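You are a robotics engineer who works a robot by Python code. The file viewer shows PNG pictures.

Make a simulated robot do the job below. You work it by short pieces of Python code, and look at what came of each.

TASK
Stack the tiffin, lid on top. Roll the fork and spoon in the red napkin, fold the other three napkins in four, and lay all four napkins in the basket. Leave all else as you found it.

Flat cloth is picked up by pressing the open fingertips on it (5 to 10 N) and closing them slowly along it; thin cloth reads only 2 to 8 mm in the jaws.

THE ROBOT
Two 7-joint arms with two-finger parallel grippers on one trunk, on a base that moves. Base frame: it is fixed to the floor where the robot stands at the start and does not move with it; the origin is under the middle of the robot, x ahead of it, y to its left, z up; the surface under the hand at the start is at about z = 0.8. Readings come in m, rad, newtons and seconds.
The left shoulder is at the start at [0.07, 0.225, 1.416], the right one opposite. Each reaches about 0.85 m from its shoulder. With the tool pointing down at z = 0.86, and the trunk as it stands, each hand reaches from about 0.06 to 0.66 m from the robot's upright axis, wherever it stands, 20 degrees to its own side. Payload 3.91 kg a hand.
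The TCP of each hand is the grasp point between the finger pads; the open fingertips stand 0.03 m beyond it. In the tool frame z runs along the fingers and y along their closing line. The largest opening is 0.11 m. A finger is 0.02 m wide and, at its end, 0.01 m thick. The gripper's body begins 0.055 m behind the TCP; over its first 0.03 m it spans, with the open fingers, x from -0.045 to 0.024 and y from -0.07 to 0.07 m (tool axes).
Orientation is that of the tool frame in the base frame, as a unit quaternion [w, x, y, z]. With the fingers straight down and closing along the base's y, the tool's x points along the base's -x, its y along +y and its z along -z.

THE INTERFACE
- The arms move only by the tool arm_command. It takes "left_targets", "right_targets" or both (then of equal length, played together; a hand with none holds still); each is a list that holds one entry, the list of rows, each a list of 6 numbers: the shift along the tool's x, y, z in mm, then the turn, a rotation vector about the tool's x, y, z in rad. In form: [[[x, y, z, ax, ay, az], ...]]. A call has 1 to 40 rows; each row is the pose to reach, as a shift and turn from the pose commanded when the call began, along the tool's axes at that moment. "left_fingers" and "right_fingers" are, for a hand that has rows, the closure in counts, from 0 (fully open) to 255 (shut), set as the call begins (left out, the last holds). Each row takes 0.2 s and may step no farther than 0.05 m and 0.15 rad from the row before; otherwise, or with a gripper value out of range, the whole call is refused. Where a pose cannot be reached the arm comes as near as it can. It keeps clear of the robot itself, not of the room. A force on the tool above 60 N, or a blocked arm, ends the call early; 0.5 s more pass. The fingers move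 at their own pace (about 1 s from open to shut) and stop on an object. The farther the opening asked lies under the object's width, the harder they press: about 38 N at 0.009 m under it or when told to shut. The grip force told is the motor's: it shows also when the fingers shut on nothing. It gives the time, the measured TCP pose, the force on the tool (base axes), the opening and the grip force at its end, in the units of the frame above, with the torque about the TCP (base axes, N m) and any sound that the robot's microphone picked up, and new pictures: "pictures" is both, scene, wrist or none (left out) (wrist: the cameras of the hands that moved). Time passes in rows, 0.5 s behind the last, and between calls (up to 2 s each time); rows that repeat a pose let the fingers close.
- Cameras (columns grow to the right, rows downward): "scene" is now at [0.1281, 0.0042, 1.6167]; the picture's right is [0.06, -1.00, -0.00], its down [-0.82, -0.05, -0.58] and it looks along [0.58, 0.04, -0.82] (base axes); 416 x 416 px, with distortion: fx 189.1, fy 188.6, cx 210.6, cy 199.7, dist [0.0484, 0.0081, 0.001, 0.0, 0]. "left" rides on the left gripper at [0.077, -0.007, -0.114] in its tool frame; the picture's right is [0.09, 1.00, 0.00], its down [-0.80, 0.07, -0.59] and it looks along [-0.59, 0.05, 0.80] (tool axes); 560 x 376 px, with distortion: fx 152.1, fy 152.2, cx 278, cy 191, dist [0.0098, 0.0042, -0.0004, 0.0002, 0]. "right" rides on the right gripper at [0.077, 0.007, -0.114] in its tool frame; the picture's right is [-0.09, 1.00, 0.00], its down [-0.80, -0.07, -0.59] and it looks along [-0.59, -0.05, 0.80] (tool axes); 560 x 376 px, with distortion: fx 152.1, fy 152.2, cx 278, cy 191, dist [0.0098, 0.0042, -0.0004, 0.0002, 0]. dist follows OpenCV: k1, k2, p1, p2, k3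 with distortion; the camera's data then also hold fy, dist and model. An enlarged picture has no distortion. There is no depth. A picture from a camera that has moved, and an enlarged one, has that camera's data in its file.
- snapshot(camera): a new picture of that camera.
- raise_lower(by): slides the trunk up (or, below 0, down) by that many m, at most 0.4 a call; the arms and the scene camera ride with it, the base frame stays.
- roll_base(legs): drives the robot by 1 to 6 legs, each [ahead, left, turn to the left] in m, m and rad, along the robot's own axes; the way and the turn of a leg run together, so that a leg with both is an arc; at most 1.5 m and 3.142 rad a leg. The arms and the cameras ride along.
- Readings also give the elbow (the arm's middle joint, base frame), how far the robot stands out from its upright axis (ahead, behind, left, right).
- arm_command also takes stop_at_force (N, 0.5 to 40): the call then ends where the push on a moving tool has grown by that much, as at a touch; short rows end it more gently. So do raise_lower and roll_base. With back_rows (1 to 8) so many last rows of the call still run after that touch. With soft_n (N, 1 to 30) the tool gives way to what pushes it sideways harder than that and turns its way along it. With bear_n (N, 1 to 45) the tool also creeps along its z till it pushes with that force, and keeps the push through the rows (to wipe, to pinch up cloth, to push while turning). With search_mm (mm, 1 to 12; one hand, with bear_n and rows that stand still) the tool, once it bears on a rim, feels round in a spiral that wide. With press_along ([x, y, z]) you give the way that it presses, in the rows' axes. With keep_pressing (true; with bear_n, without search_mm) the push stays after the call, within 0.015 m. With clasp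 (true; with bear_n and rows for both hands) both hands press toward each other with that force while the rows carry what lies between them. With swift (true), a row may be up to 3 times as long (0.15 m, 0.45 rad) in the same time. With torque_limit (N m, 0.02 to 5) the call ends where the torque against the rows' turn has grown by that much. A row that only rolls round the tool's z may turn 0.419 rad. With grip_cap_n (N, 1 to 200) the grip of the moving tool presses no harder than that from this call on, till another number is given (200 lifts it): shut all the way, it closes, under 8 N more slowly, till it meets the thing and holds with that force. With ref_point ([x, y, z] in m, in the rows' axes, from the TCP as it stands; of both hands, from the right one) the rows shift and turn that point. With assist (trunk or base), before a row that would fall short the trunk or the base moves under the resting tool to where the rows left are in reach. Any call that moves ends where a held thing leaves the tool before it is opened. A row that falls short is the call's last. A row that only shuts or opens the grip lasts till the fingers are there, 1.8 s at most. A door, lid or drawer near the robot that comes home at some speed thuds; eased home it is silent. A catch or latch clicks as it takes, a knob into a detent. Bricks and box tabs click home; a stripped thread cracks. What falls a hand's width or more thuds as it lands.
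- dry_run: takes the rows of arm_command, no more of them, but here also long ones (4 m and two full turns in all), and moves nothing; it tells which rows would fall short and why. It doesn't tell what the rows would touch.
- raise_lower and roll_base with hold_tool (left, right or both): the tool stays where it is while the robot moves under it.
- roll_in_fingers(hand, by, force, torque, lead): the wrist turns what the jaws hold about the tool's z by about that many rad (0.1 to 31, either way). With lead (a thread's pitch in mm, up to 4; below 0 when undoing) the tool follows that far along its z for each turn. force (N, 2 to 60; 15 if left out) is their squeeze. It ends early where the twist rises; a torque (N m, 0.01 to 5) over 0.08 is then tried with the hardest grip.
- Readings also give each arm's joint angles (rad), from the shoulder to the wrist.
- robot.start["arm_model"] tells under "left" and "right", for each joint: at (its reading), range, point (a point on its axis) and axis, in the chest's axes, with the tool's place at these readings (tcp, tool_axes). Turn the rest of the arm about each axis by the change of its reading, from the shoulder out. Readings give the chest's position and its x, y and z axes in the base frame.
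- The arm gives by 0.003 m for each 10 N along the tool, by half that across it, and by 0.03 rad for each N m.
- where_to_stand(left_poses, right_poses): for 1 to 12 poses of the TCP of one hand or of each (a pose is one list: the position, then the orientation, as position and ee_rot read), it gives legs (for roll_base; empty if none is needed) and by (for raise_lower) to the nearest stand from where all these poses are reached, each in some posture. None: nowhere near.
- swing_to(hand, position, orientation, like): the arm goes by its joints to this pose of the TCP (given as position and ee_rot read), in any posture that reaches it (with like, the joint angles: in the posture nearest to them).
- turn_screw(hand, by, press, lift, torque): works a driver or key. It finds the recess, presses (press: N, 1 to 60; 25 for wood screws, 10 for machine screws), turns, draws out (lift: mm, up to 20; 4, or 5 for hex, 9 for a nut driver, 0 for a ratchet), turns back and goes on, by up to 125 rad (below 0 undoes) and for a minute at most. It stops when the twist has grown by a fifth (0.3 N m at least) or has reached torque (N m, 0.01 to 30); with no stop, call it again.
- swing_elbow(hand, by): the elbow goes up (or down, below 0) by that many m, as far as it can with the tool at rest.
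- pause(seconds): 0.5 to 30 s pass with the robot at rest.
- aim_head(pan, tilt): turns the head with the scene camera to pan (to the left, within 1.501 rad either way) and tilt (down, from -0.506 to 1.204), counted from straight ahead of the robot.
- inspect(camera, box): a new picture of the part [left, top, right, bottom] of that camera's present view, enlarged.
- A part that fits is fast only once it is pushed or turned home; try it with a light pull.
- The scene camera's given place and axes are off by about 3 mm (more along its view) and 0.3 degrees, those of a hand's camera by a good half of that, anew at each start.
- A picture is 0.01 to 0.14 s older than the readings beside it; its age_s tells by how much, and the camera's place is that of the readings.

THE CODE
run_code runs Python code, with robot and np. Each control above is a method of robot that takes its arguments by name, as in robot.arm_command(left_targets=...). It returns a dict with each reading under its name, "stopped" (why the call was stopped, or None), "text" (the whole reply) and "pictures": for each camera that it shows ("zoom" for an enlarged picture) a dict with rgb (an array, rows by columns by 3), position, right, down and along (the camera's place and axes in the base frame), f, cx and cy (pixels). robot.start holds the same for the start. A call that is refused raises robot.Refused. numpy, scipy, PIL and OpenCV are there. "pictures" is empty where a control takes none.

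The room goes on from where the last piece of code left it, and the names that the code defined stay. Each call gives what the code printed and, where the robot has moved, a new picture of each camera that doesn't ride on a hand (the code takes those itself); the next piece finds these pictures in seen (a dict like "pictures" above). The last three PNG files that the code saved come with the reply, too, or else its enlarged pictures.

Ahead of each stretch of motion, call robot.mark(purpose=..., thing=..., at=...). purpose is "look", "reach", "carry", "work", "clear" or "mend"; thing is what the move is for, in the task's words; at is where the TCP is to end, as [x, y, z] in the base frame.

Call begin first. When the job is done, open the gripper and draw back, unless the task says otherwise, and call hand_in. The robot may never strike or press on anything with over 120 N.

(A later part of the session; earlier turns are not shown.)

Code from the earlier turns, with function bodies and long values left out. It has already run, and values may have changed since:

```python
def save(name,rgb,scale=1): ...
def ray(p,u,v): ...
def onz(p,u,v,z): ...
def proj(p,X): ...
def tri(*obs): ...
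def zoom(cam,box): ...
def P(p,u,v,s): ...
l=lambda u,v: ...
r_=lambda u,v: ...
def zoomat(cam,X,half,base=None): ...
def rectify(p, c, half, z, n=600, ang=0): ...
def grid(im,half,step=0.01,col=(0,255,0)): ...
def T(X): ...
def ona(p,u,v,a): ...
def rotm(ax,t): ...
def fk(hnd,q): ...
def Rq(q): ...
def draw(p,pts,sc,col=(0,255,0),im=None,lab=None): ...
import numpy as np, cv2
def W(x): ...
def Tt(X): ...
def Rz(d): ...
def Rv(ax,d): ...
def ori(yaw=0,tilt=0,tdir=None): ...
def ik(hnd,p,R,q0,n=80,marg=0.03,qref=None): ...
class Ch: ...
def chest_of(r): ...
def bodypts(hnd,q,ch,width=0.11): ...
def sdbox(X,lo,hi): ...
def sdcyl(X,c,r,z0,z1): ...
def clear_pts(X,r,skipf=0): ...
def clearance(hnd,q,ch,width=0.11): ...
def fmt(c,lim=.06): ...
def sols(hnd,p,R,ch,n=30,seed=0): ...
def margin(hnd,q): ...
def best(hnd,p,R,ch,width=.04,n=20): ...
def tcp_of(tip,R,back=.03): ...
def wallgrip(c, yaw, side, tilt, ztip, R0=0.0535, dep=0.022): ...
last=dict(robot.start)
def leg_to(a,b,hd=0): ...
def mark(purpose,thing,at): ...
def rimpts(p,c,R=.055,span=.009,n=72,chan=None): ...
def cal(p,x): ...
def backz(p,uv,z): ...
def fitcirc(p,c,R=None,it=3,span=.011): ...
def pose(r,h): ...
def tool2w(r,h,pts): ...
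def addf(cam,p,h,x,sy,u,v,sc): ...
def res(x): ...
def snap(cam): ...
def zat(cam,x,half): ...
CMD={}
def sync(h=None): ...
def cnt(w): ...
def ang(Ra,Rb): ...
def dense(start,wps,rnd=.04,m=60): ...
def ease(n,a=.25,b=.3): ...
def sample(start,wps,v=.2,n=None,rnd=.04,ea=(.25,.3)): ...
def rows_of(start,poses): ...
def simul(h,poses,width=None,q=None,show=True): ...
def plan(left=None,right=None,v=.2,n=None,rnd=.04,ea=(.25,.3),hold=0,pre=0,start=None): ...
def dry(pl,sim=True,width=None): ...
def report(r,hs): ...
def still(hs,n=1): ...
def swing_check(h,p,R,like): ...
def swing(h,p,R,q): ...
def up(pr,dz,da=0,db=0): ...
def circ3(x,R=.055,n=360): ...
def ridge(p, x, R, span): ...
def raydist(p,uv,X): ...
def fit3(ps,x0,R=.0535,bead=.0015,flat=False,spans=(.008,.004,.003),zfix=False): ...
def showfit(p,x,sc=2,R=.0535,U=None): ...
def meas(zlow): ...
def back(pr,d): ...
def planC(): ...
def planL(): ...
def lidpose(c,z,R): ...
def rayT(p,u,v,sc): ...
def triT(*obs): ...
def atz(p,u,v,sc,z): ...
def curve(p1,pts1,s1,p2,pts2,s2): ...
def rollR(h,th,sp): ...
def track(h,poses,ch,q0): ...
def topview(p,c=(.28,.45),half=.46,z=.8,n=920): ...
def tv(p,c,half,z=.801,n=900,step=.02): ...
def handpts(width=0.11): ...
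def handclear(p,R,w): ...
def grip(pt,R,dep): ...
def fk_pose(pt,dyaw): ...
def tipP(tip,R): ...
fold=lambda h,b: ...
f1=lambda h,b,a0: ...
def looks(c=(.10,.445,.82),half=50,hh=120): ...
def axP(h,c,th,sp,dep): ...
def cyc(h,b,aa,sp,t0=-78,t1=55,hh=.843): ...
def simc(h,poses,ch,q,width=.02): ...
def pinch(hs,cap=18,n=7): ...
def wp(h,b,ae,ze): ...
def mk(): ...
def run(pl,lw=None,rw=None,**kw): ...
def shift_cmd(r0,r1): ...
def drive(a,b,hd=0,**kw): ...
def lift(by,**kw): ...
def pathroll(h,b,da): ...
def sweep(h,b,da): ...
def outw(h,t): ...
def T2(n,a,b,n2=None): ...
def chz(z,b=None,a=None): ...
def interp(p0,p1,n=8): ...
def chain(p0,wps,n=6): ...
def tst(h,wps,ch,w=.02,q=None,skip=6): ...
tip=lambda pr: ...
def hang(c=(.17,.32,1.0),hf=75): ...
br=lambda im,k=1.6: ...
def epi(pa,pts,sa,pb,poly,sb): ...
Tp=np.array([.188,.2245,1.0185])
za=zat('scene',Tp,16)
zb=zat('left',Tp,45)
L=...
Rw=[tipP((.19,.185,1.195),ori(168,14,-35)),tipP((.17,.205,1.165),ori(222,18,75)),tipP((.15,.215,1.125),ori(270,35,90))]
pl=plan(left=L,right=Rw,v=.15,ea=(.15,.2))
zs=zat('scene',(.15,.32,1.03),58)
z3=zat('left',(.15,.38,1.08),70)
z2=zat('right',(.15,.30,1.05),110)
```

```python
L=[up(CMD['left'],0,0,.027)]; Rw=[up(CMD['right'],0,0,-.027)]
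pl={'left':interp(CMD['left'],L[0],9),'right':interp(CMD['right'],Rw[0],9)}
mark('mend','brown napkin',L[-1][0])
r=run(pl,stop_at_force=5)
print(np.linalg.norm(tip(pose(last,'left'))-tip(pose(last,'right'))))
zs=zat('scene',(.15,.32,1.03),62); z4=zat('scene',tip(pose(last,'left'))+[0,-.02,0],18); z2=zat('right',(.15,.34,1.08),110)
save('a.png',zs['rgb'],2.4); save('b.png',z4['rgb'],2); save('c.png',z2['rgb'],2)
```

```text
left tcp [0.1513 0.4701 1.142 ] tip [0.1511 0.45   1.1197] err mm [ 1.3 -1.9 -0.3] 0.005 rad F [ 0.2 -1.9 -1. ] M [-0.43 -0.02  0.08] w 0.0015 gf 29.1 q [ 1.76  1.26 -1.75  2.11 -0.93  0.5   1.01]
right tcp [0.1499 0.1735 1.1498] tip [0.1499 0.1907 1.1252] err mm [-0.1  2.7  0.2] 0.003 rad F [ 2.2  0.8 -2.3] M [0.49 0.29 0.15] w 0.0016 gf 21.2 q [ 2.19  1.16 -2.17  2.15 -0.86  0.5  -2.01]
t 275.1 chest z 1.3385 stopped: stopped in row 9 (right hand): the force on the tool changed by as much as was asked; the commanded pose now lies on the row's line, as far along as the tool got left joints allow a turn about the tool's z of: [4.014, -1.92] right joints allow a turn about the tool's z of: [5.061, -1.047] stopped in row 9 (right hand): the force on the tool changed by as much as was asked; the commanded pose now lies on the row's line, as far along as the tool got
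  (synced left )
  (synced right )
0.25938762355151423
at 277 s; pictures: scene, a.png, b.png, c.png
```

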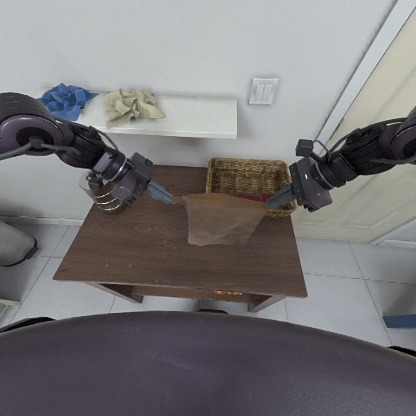

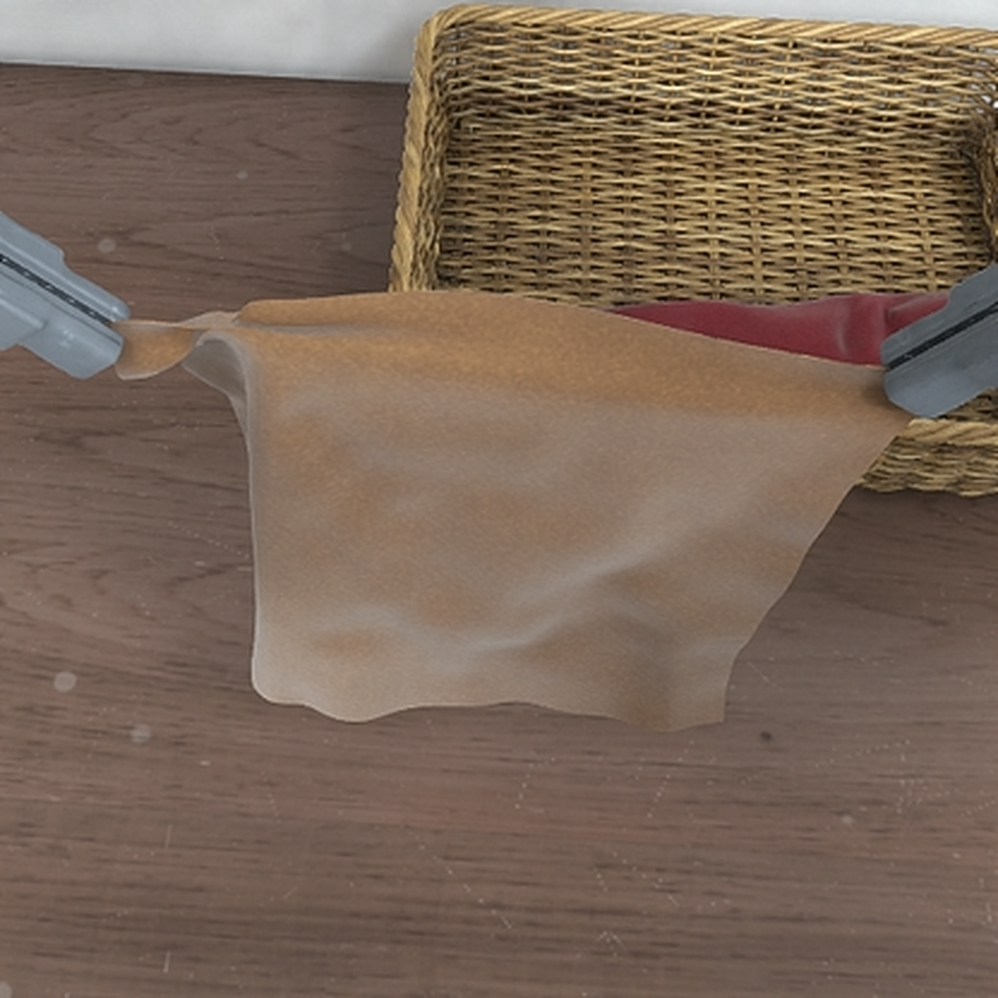

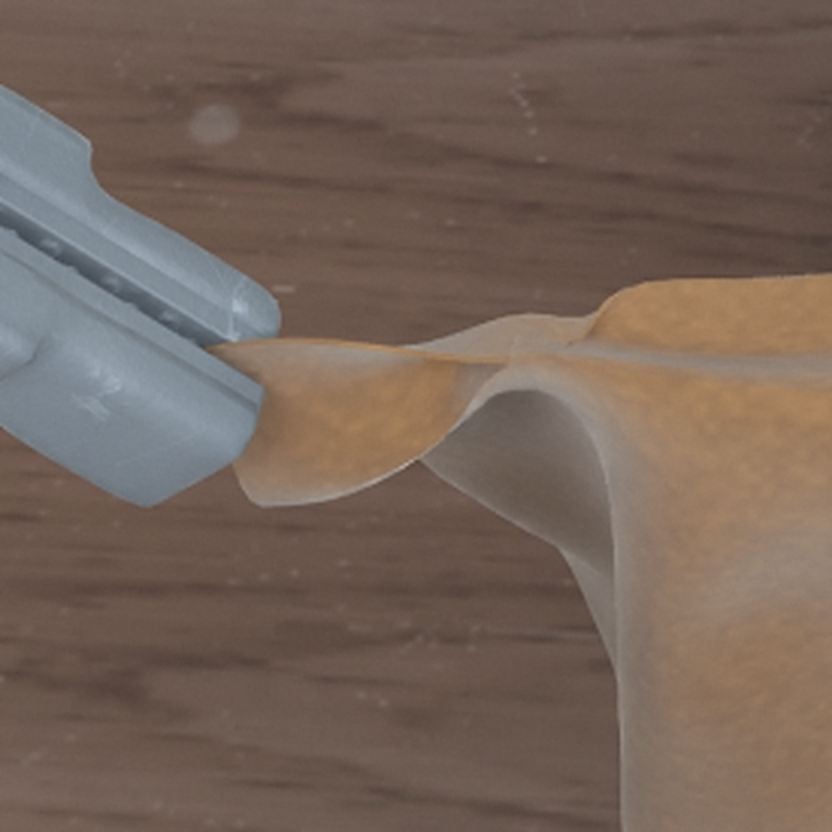

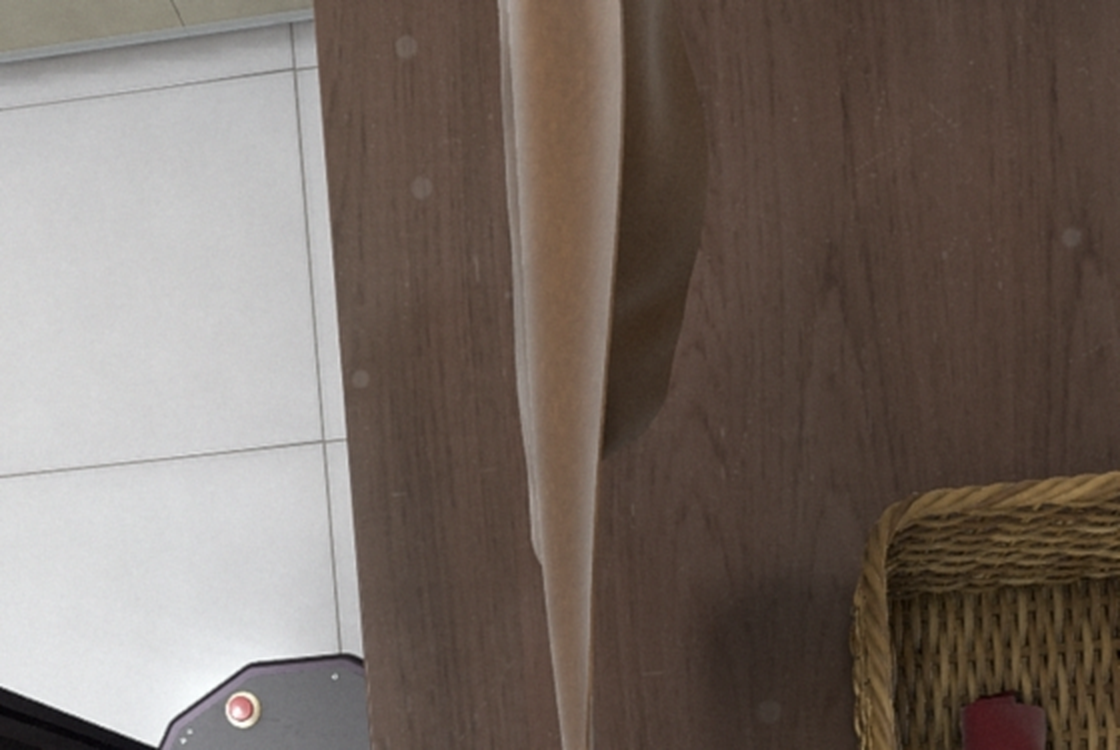

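```python
K=np.array([.15,.418,1.118])
z4=zat('scene',K,12); z5=zat('left',K+[0,0,-.02],60); z6=zat('right',K+[0,0,-.02],32)
save('a.png',br(z4['rgb'],1.2),2.4); save('b.png',br(z5['rgb'],1.7),2); save('c.png',br(z6['rgb'],1.3),2)
print(Tt(z5['position']),Tt(z6['position']))
```

```text
[0.1443 0.6021 1.1737] [0.1567 0.1699 1.2882]
at 277 s; pictures: a.png, b.png, c.png
```

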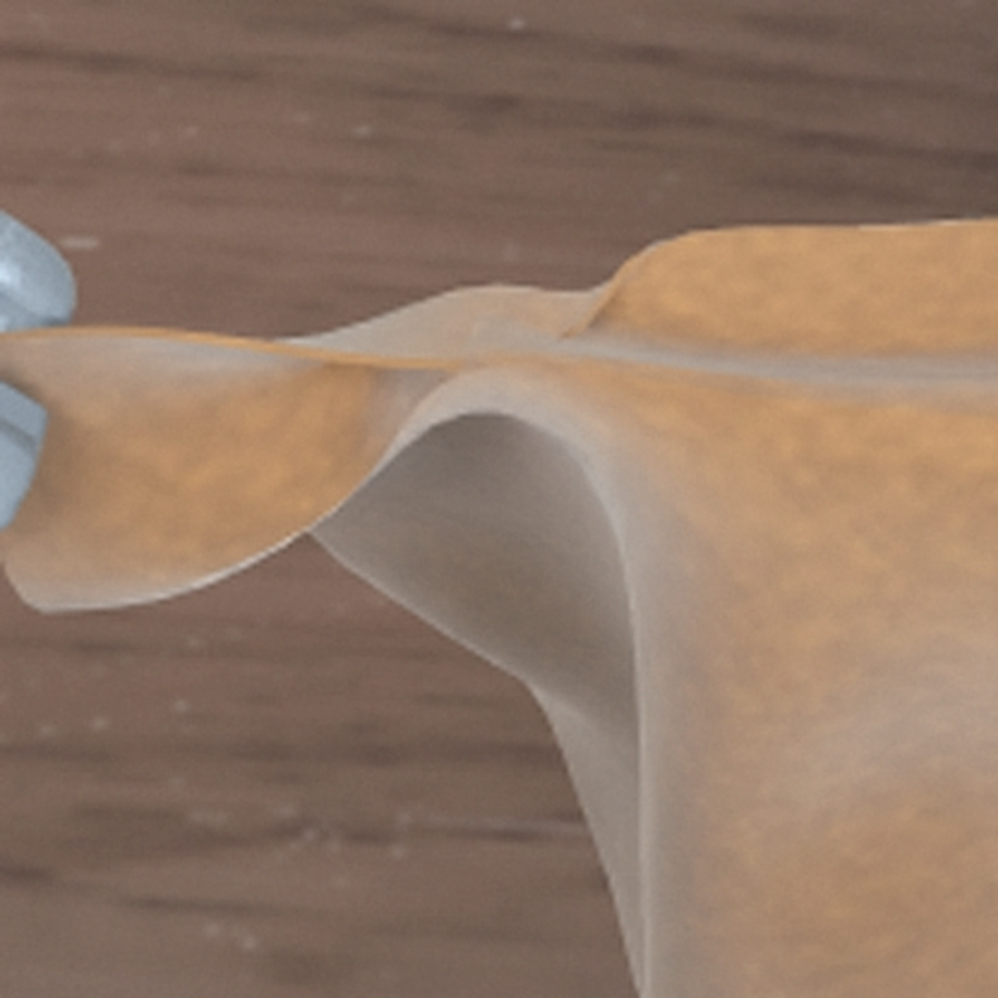

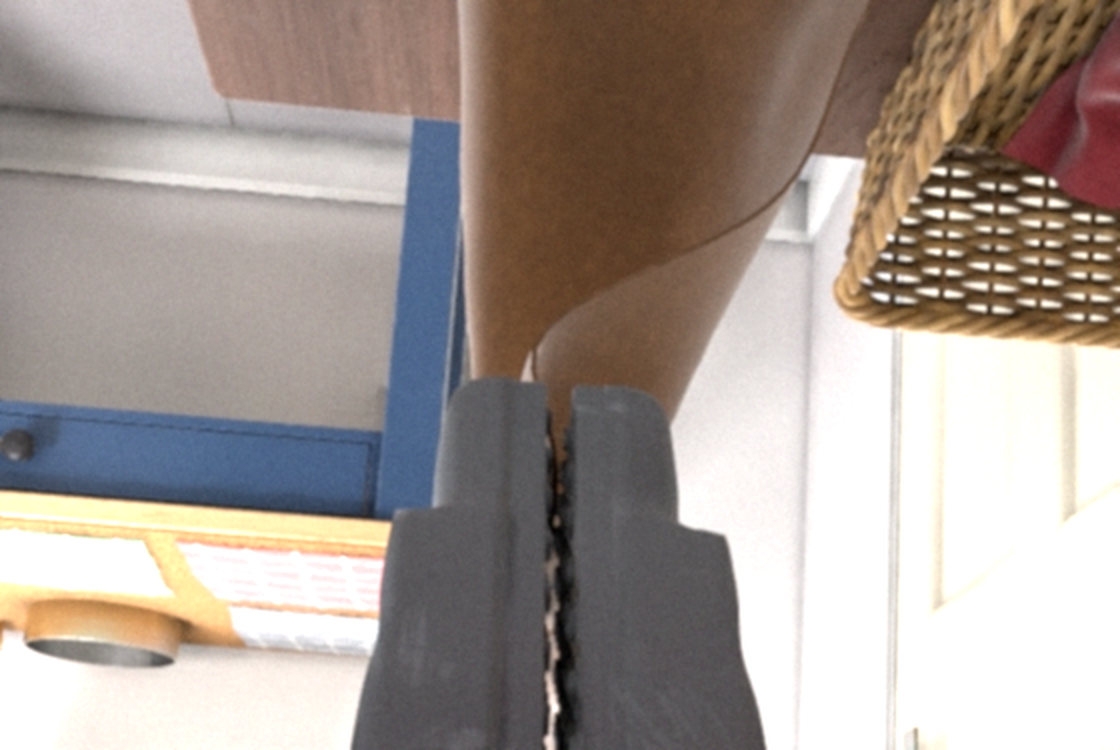

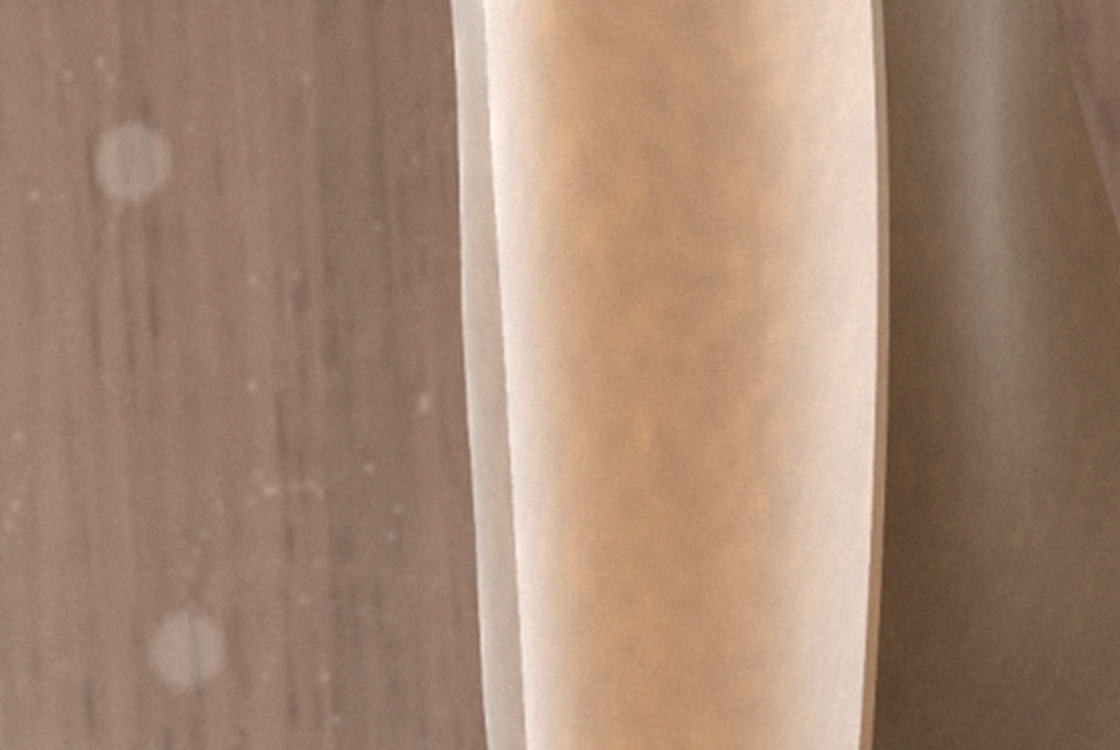

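```python
tl=tip(CMD['left']); print(tl,tip(CMD['right']))
t0=np.array([.15,.444,1.12])
for sp in (70,85):
    L=[tipP(t0,rollR('left',-45,(42+sp)/2))]+[tipP(t0,rollR('left',th,sp)) for th in (-90,-135,-180,-225)]
    for k in (2,4,5):
        pl=plan(left=L[:k],v=.15,ea=(.12,.15)); 
        if len(pl['left'])<=40: print(sp,k); t=dry(pl,width=.003)
        else: print(sp,k,'long',simc('left',pl['left'],chest_of(last),np.array(last['left_joint angles']),.003))
```

```text
[0.1511 0.45   1.1197] [0.1499 0.1907 1.1252]
70 2
 sim left 21 rows err 0.0002 margin 0.18 {} q [ 1.34  1.47 -2.12  2.11  0.37  0.66 -0.5 ]
 dry: every row is in reach
70 4 long (0.0002, 0.18, {}, array([ 1.1,  1. , -2.1,  1.6,  1.2,  1.1, -1.4]))
70 5 long (0.0002, 0.04, {}, array([ 1.2,  0.9, -2.1,  1.4,  1.4,  1.3, -1.9]))
85 2
 sim left 22 rows err 0.0002 margin 0.26 {} q [ 1.37  1.35 -2.04  1.93  0.25  0.93 -0.45]
 dry: every row is in reach
85 4 long (0.0002, 0.26, {}, array([ 1.4,  1.2, -2.2,  1.8,  0.6,  1. , -1.9]))
85 5 long (0.0002, 0.2, {}, array([ 1.6,  1.2, -2.4,  1.8,  0.7,  1.1, -2.6]))
at 277 s; pictures: scene
```

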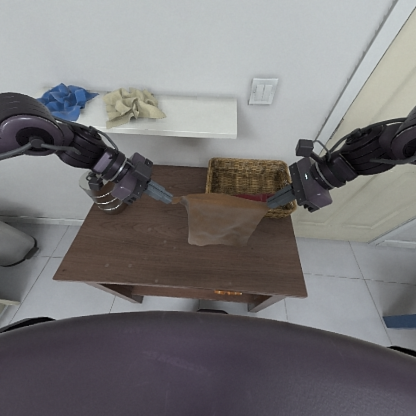

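```python
L=[tipP((.15,.445,1.12),rollR('left',0,48))]; Rw=[tipP((.15,.197,1.12),ori(270,38,90))]
pl=plan(left=L,right=Rw,n=4)
r=run(pl)
```

```text
left tcp [0.1493 0.4676 1.1406] tip [0.1495 0.4453 1.1205] err mm [-0.7  0.3  0.5] 0.006 rad F [ 2.   2.  -0.3] M [-0.41  0.16 -0.19] w 0.0015 gf 29.3 q [ 1.7   1.31 -1.76  2.12 -0.83  0.54  0.98]
right tcp [0.1499 0.1775 1.1435] tip [0.1499 0.1958 1.1198] err mm [-0.1 -1.1 -0.1] 0.004 rad F [ 2.3 -1.6 -0.4] M [0.29 0.12 0.32] w 0.0016 gf 21.7 q [ 2.15  1.18 -2.18  2.15 -0.81  0.5  -2.02]
t 277.7 chest z 1.3385 stopped: None left joints allow a turn about the tool's z of: [4.014, -1.92] right joints allow a turn about the tool's z of: [5.061, -1.047]
at 278 s; pictures: scene
```

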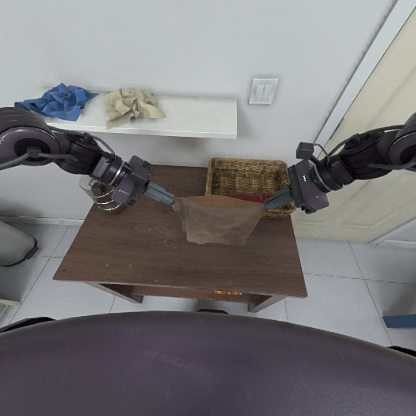

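```python
zs=zat('scene',(.15,.32,1.03),62); z4=zat('scene',K,17); z5=zat('left',K+[0,0,-.1],130)
save('a.png',zs['rgb'],2.4); save('b.png',br(z4['rgb'],1.2),2.4); save('c.png',br(z5['rgb'],1.4),2)
```

```text
at 279 s; pictures: a.png, b.png, c.png
```

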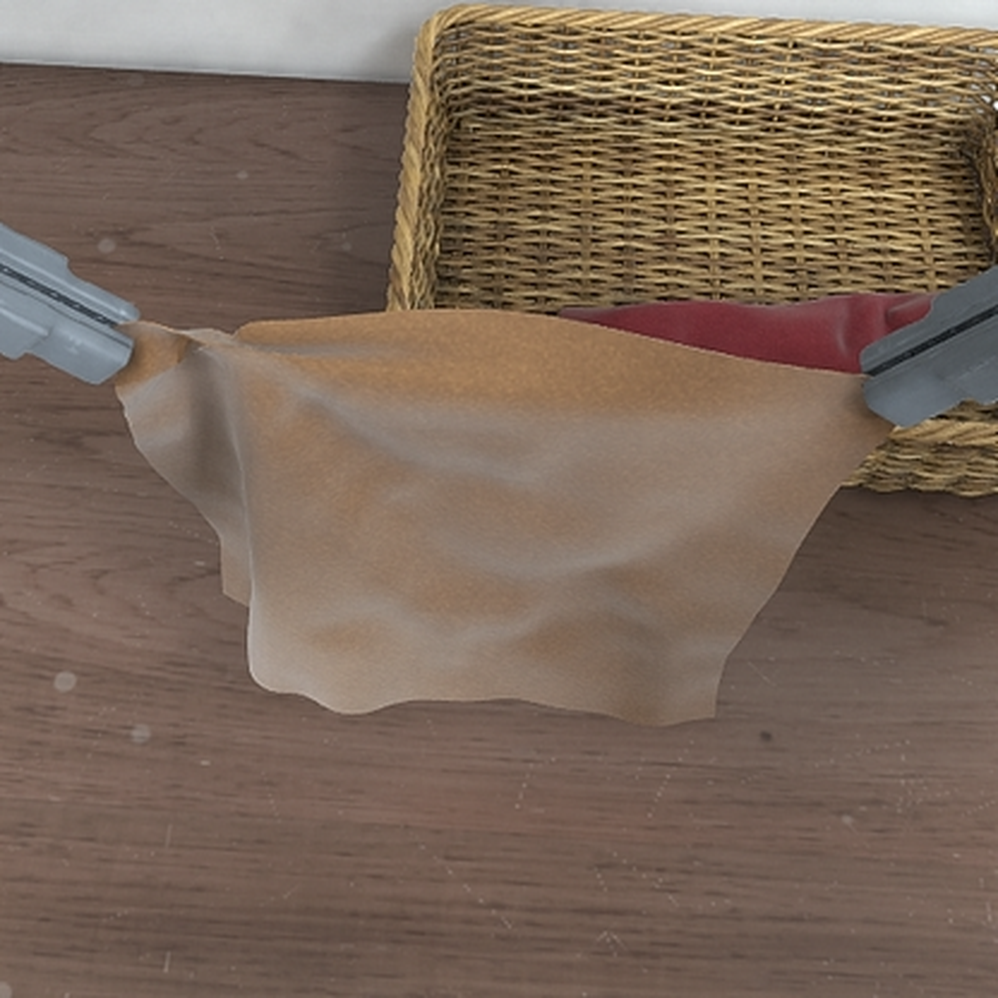

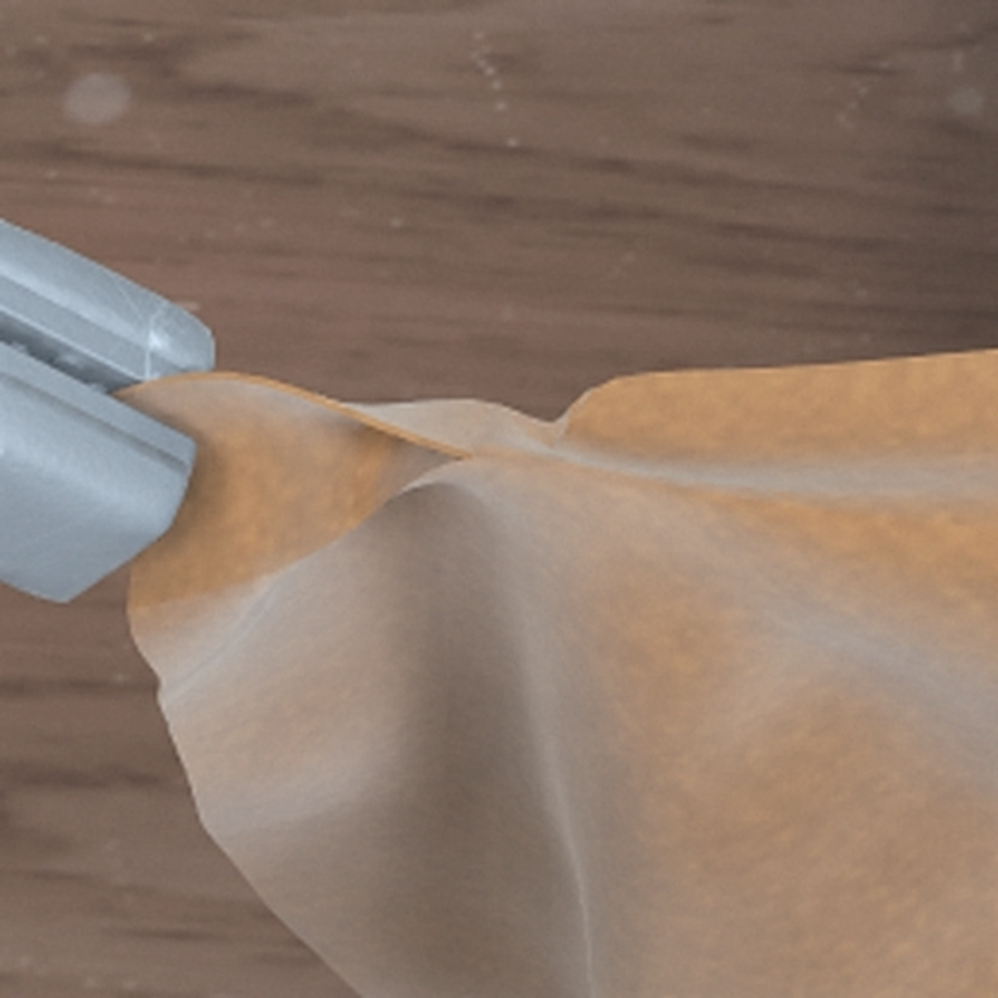

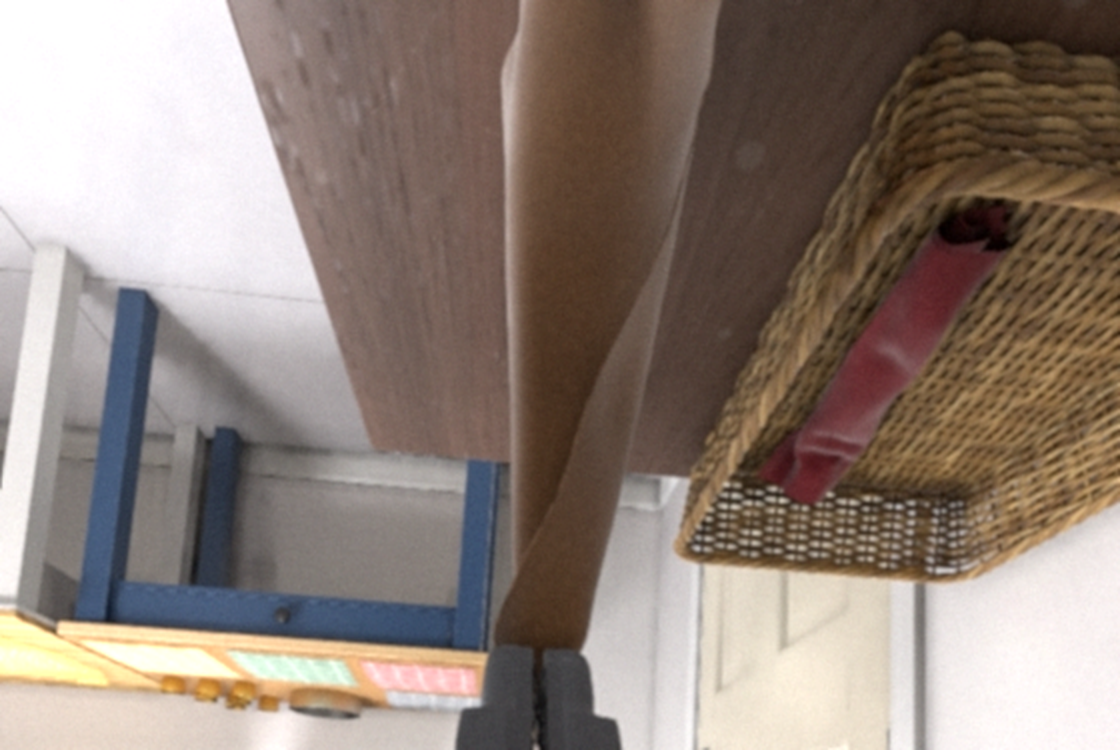

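```python
L=[up(CMD['left'],0,0,.02)]; Rw=[up(CMD['right'],0,0,-.02)]
pl={'left':interp(CMD['left'],L[0],10),'right':interp(CMD['right'],Rw[0],10)}
mark('mend','brown napkin',L[-1][0])
r=run(pl,stop_at_force=9,lw=0,rw=0,grip_cap_n=38)
print(np.linalg.norm(tip(pose(last,'left'))-tip(pose(last,'right'))))
zs=zat('scene',(.15,.32,1.03),64); z4=zat('scene',K+[0,.01,0],19)
save('a.png',zs['rgb'],2.4); save('b.png',br(z4['rgb'],1.2),2.4)
```

```text
left tcp [0.1491 0.4733 1.1398] tip [0.1492 0.451  1.1197] err mm [ -0.9 -14.   -0.3] 0.005 rad F [-0.3 -2.6 -0.2] M [-0.23 -0.02  0.1 ] w 0.0015 gf 29.6 q [ 1.7   1.33 -1.75  2.11 -0.84  0.55  0.96]
right tcp [0.1502 0.1725 1.1429] tip [0.1501 0.191  1.1193] err mm [ 0.2 14.  -0.7] 0.002 rad F [ 1.6  0.4 -0.9] M [0.54 0.17 0.14] w 0.0016 gf 21.8 q [ 2.1   1.2  -2.12  2.14 -0.85  0.5  -2.05]
t 280.9 chest z 1.3385 stopped: stopped in row 6 (left hand): the force on the tool changed by as much as was asked; the commanded pose now lies on the row's line, as far along as the tool got left joints allow a turn about the tool's z of: [4.014, -2.094] right joints allow a turn about the tool's z of: [5.061, -1.047] stopped in row 6 (left hand): the force on the tool changed by as much as was asked; the commanded pose now lies on the row's line, as far along as the tool got
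  (synced left )
  (synced right )
0.2599656322134087
at 282 s; pictures: scene, a.png, b.png
```

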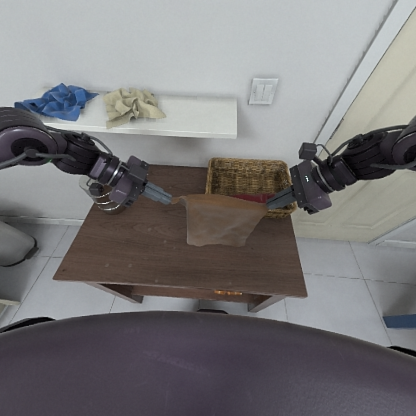

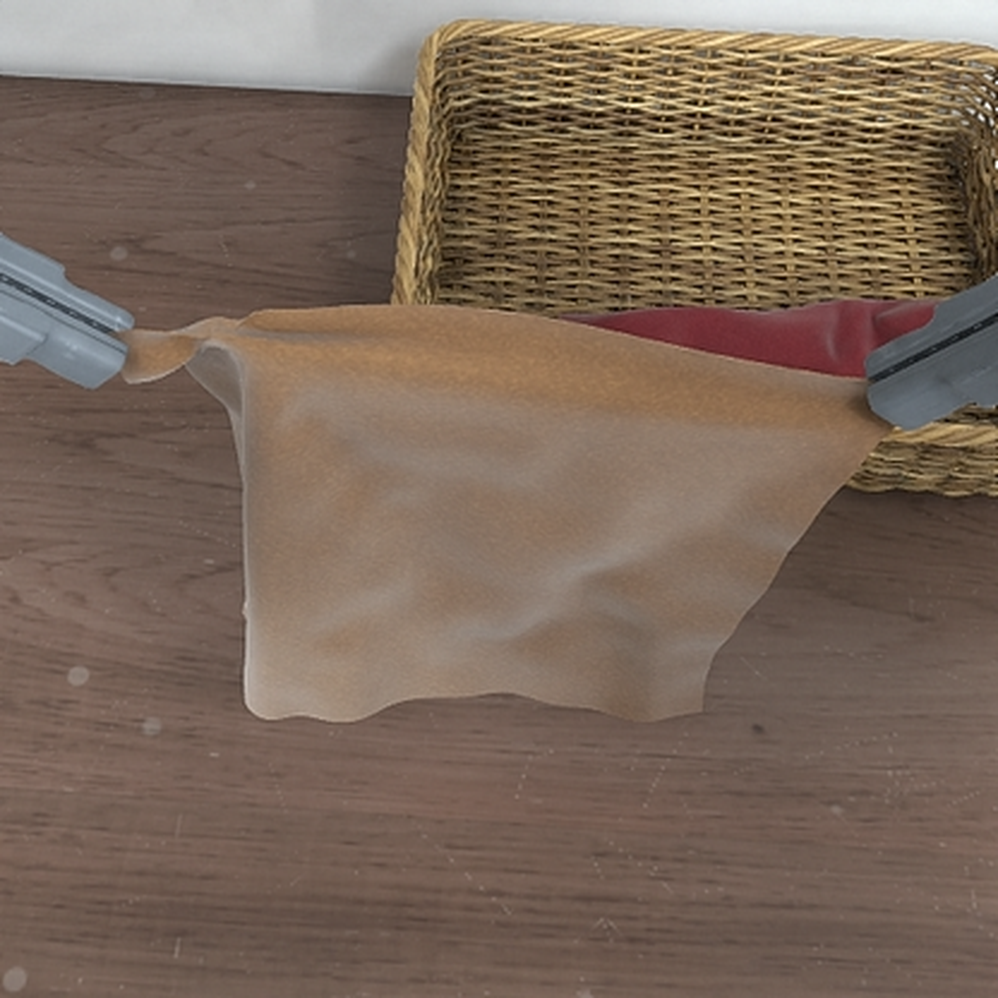

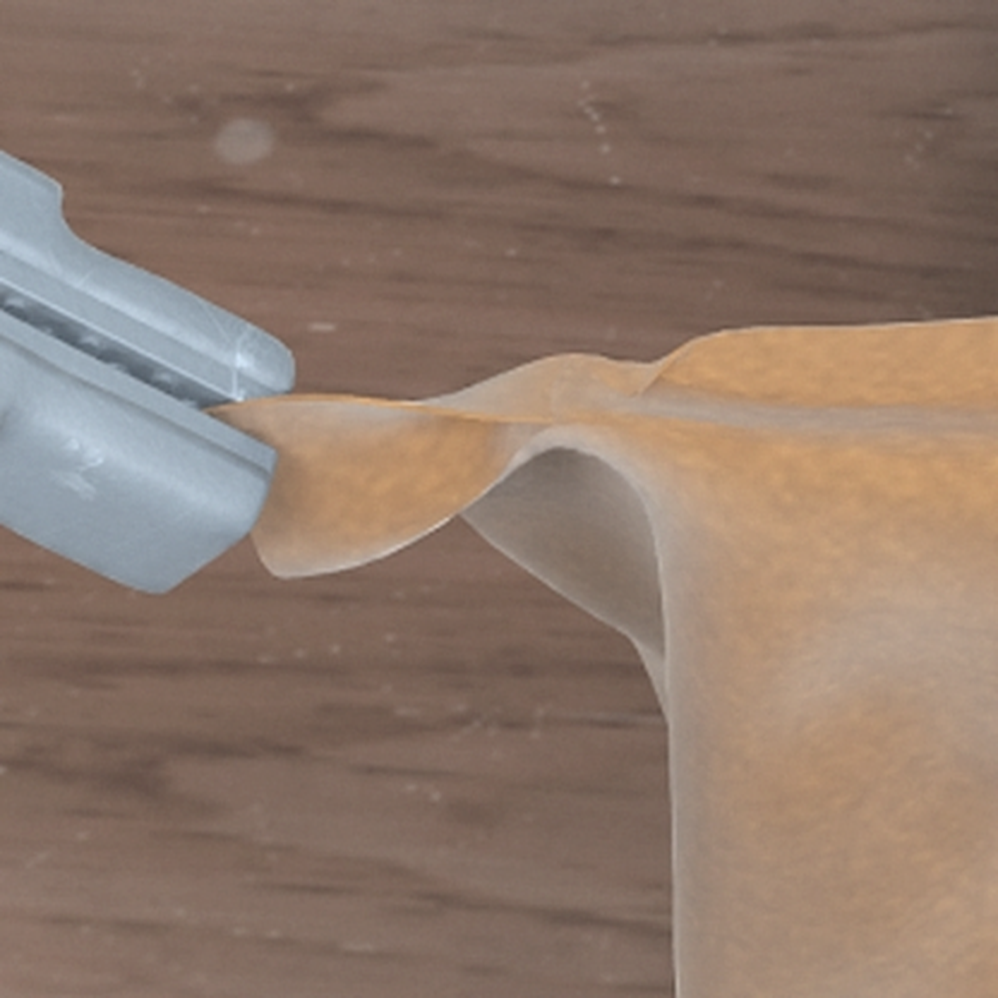

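```python
L=[up(CMD['left'],0,0,.018)]; Rw=[up(CMD['right'],0,0,-.018)]
pl={'left':interp(CMD['left'],L[0],10),'right':interp(CMD['right'],Rw[0],10)}
mark('mend','brown napkin',L[-1][0])
r=run(pl,stop_at_force=16)
print(np.linalg.norm(tip(pose(last,'left'))-tip(pose(last,'right'))))
zs=zat('scene',(.15,.32,1.03),66); z4=zat('scene',K+[0,.01,0],21)
save('a.png',zs['rgb'],2.4); save('b.png',br(z4['rgb'],1.2),2.4)
```

```text
left tcp [0.1481 0.4785 1.1392] tip [0.1481 0.4561 1.1192] err mm [ -1.  -12.8  -0.6] 0.006 rad F [-0.7 -6.9 -1.1] M [-0.78 -0.19  0.1 ] w 0.0015 gf 29.6 q [ 1.69  1.34 -1.75  2.1  -0.85  0.56  0.94]
right tcp [0.1494 0.1661 1.1436] tip [0.1493 0.1849 1.1202] err mm [-0.8 11.5  0.7] 0.017 rad F [ 1.2  5.8 -1.7] M [0.75 0.19 0.03] w 0.0016 gf 21.6 q [ 2.1   1.23 -2.12  2.14 -0.86  0.52 -2.09]
t 285.0 chest z 1.3385 stopped: stopped in row 10 (right hand): the force on the tool changed by as much as was asked; the commanded pose now lies on the row's line, as far along as the tool got left joints allow a turn about the tool's z of: [4.014, -2.094] right joints allow a turn about the tool's z of: [5.061, -0.873] stopped in row 10 (right hand): the force on the tool changed by as much as was asked; the commanded pose now lies on the row's line, as far along as the tool got
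  (synced left )
  (synced right )
0.2712562235183618
at 286 s; pictures: scene, a.png, b.png
```

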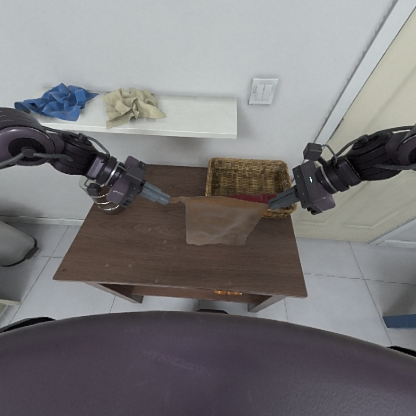

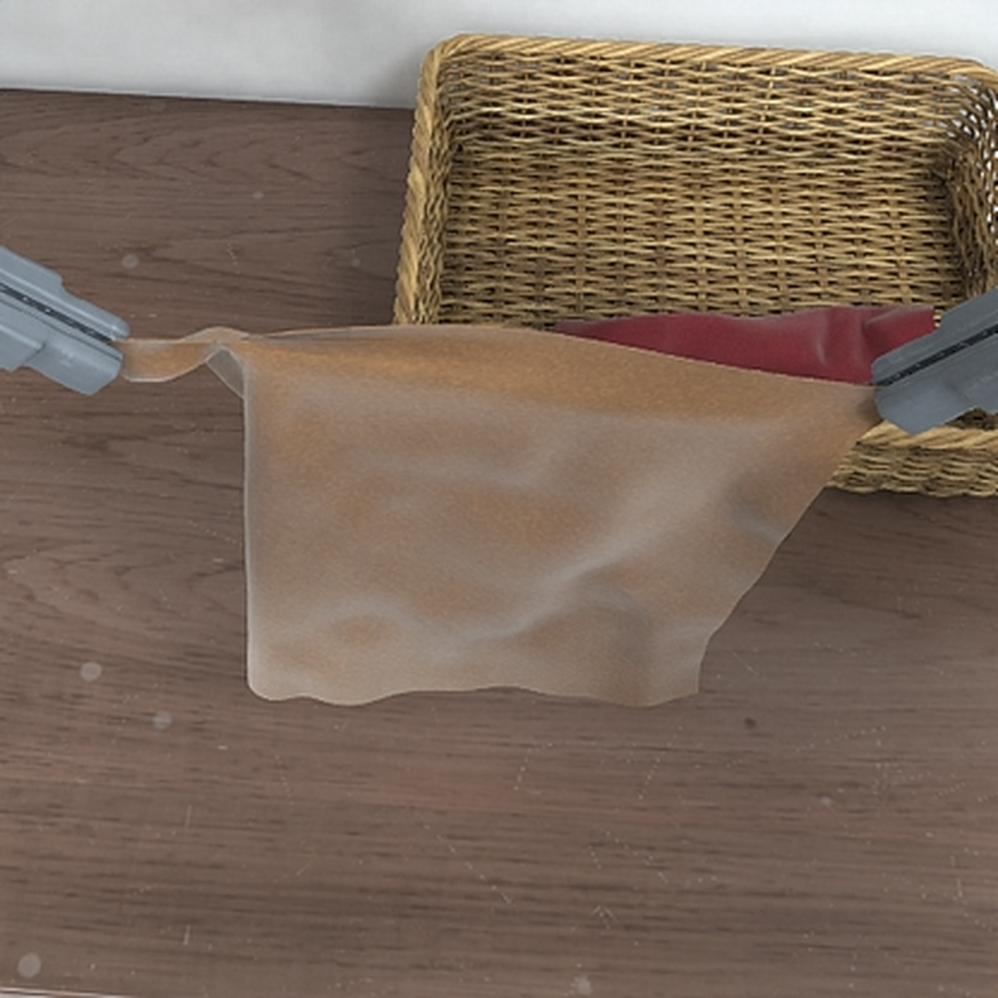

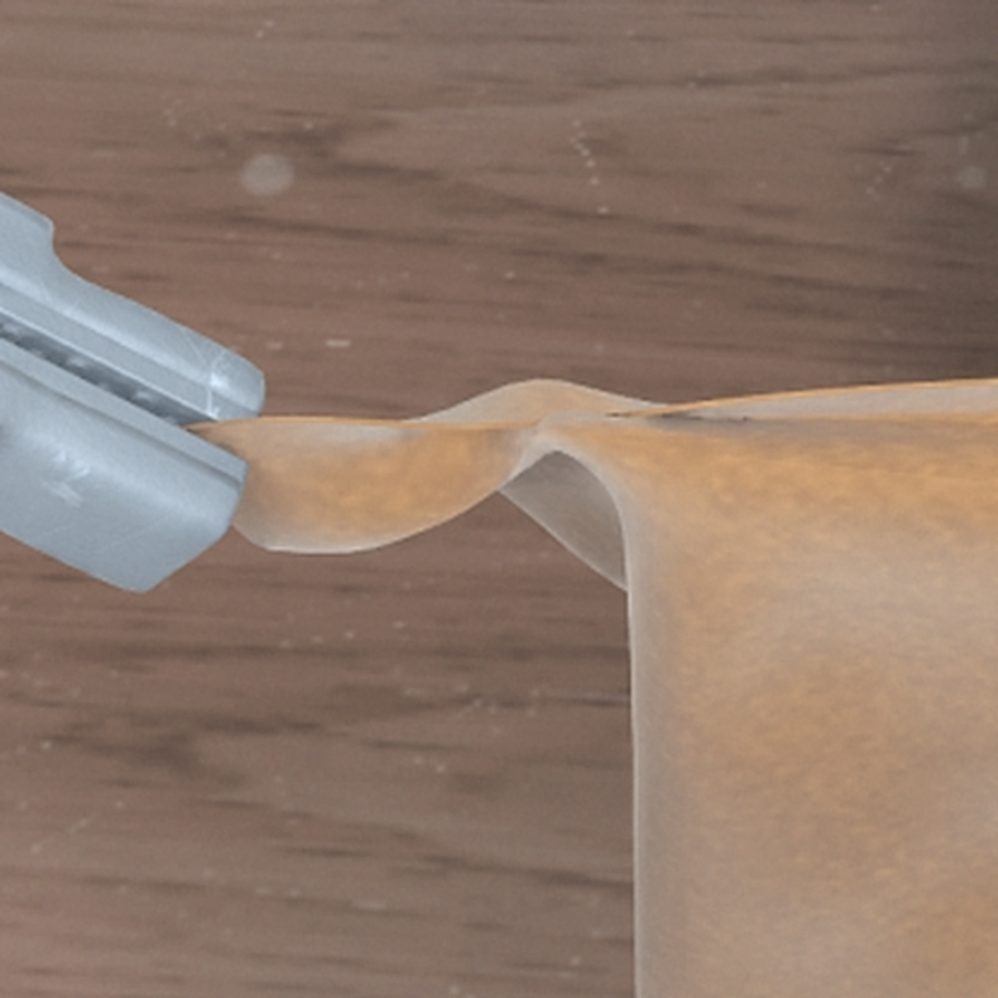

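```python
L=[tipP((.15,.444,1.12),rollR('left',0,48))]; Rw=[tipP((.15,.197,1.12),ori(270,38,90))]
r=run(plan(left=L,right=Rw,n=4))
```

```text
left tcp [0.1513 0.4695 1.1414] tip [0.1515 0.4473 1.1212] err mm [1.3 3.2 1.3] 0.011 rad F [ 1.5  1.6 -0.1] M [-0.39  0.28 -0.25] w 0.0015 gf 29.6 q [ 1.69  1.32 -1.74  2.11 -0.84  0.54  0.99]
right tcp [0.1504 0.1756 1.1433] tip [0.1506 0.1937 1.1194] err mm [ 0.4 -2.9 -0.3] 0.019 rad F [ 2.  -3.3 -2.3] M [0.63 0.25 0.18] w 0.0016 gf 21.5 q [ 2.09  1.19 -2.1   2.15 -0.86  0.48 -2.03]
t 287.2 chest z 1.3385 stopped: None left joints allow a turn about the tool's z of: [4.014, -1.92] right joints allow a turn about the tool's z of: [5.061, -1.047]
at 287 s; pictures: scene
```

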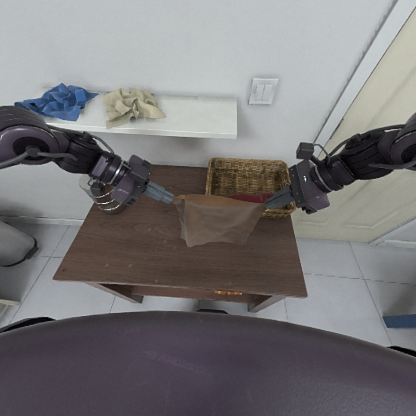

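```python
zs=zat('scene',(.15,.32,1.03),62); z4=zat('scene',K,17); z5=zat('left',K+[0,0,-.1],130)
save('a.png',zs['rgb'],2.4); save('b.png',br(z4['rgb'],1.2),2.4); save('c.png',br(z5['rgb'],1.4),2)
```

```text
at 289 s; pictures: a.png, b.png, c.png
```

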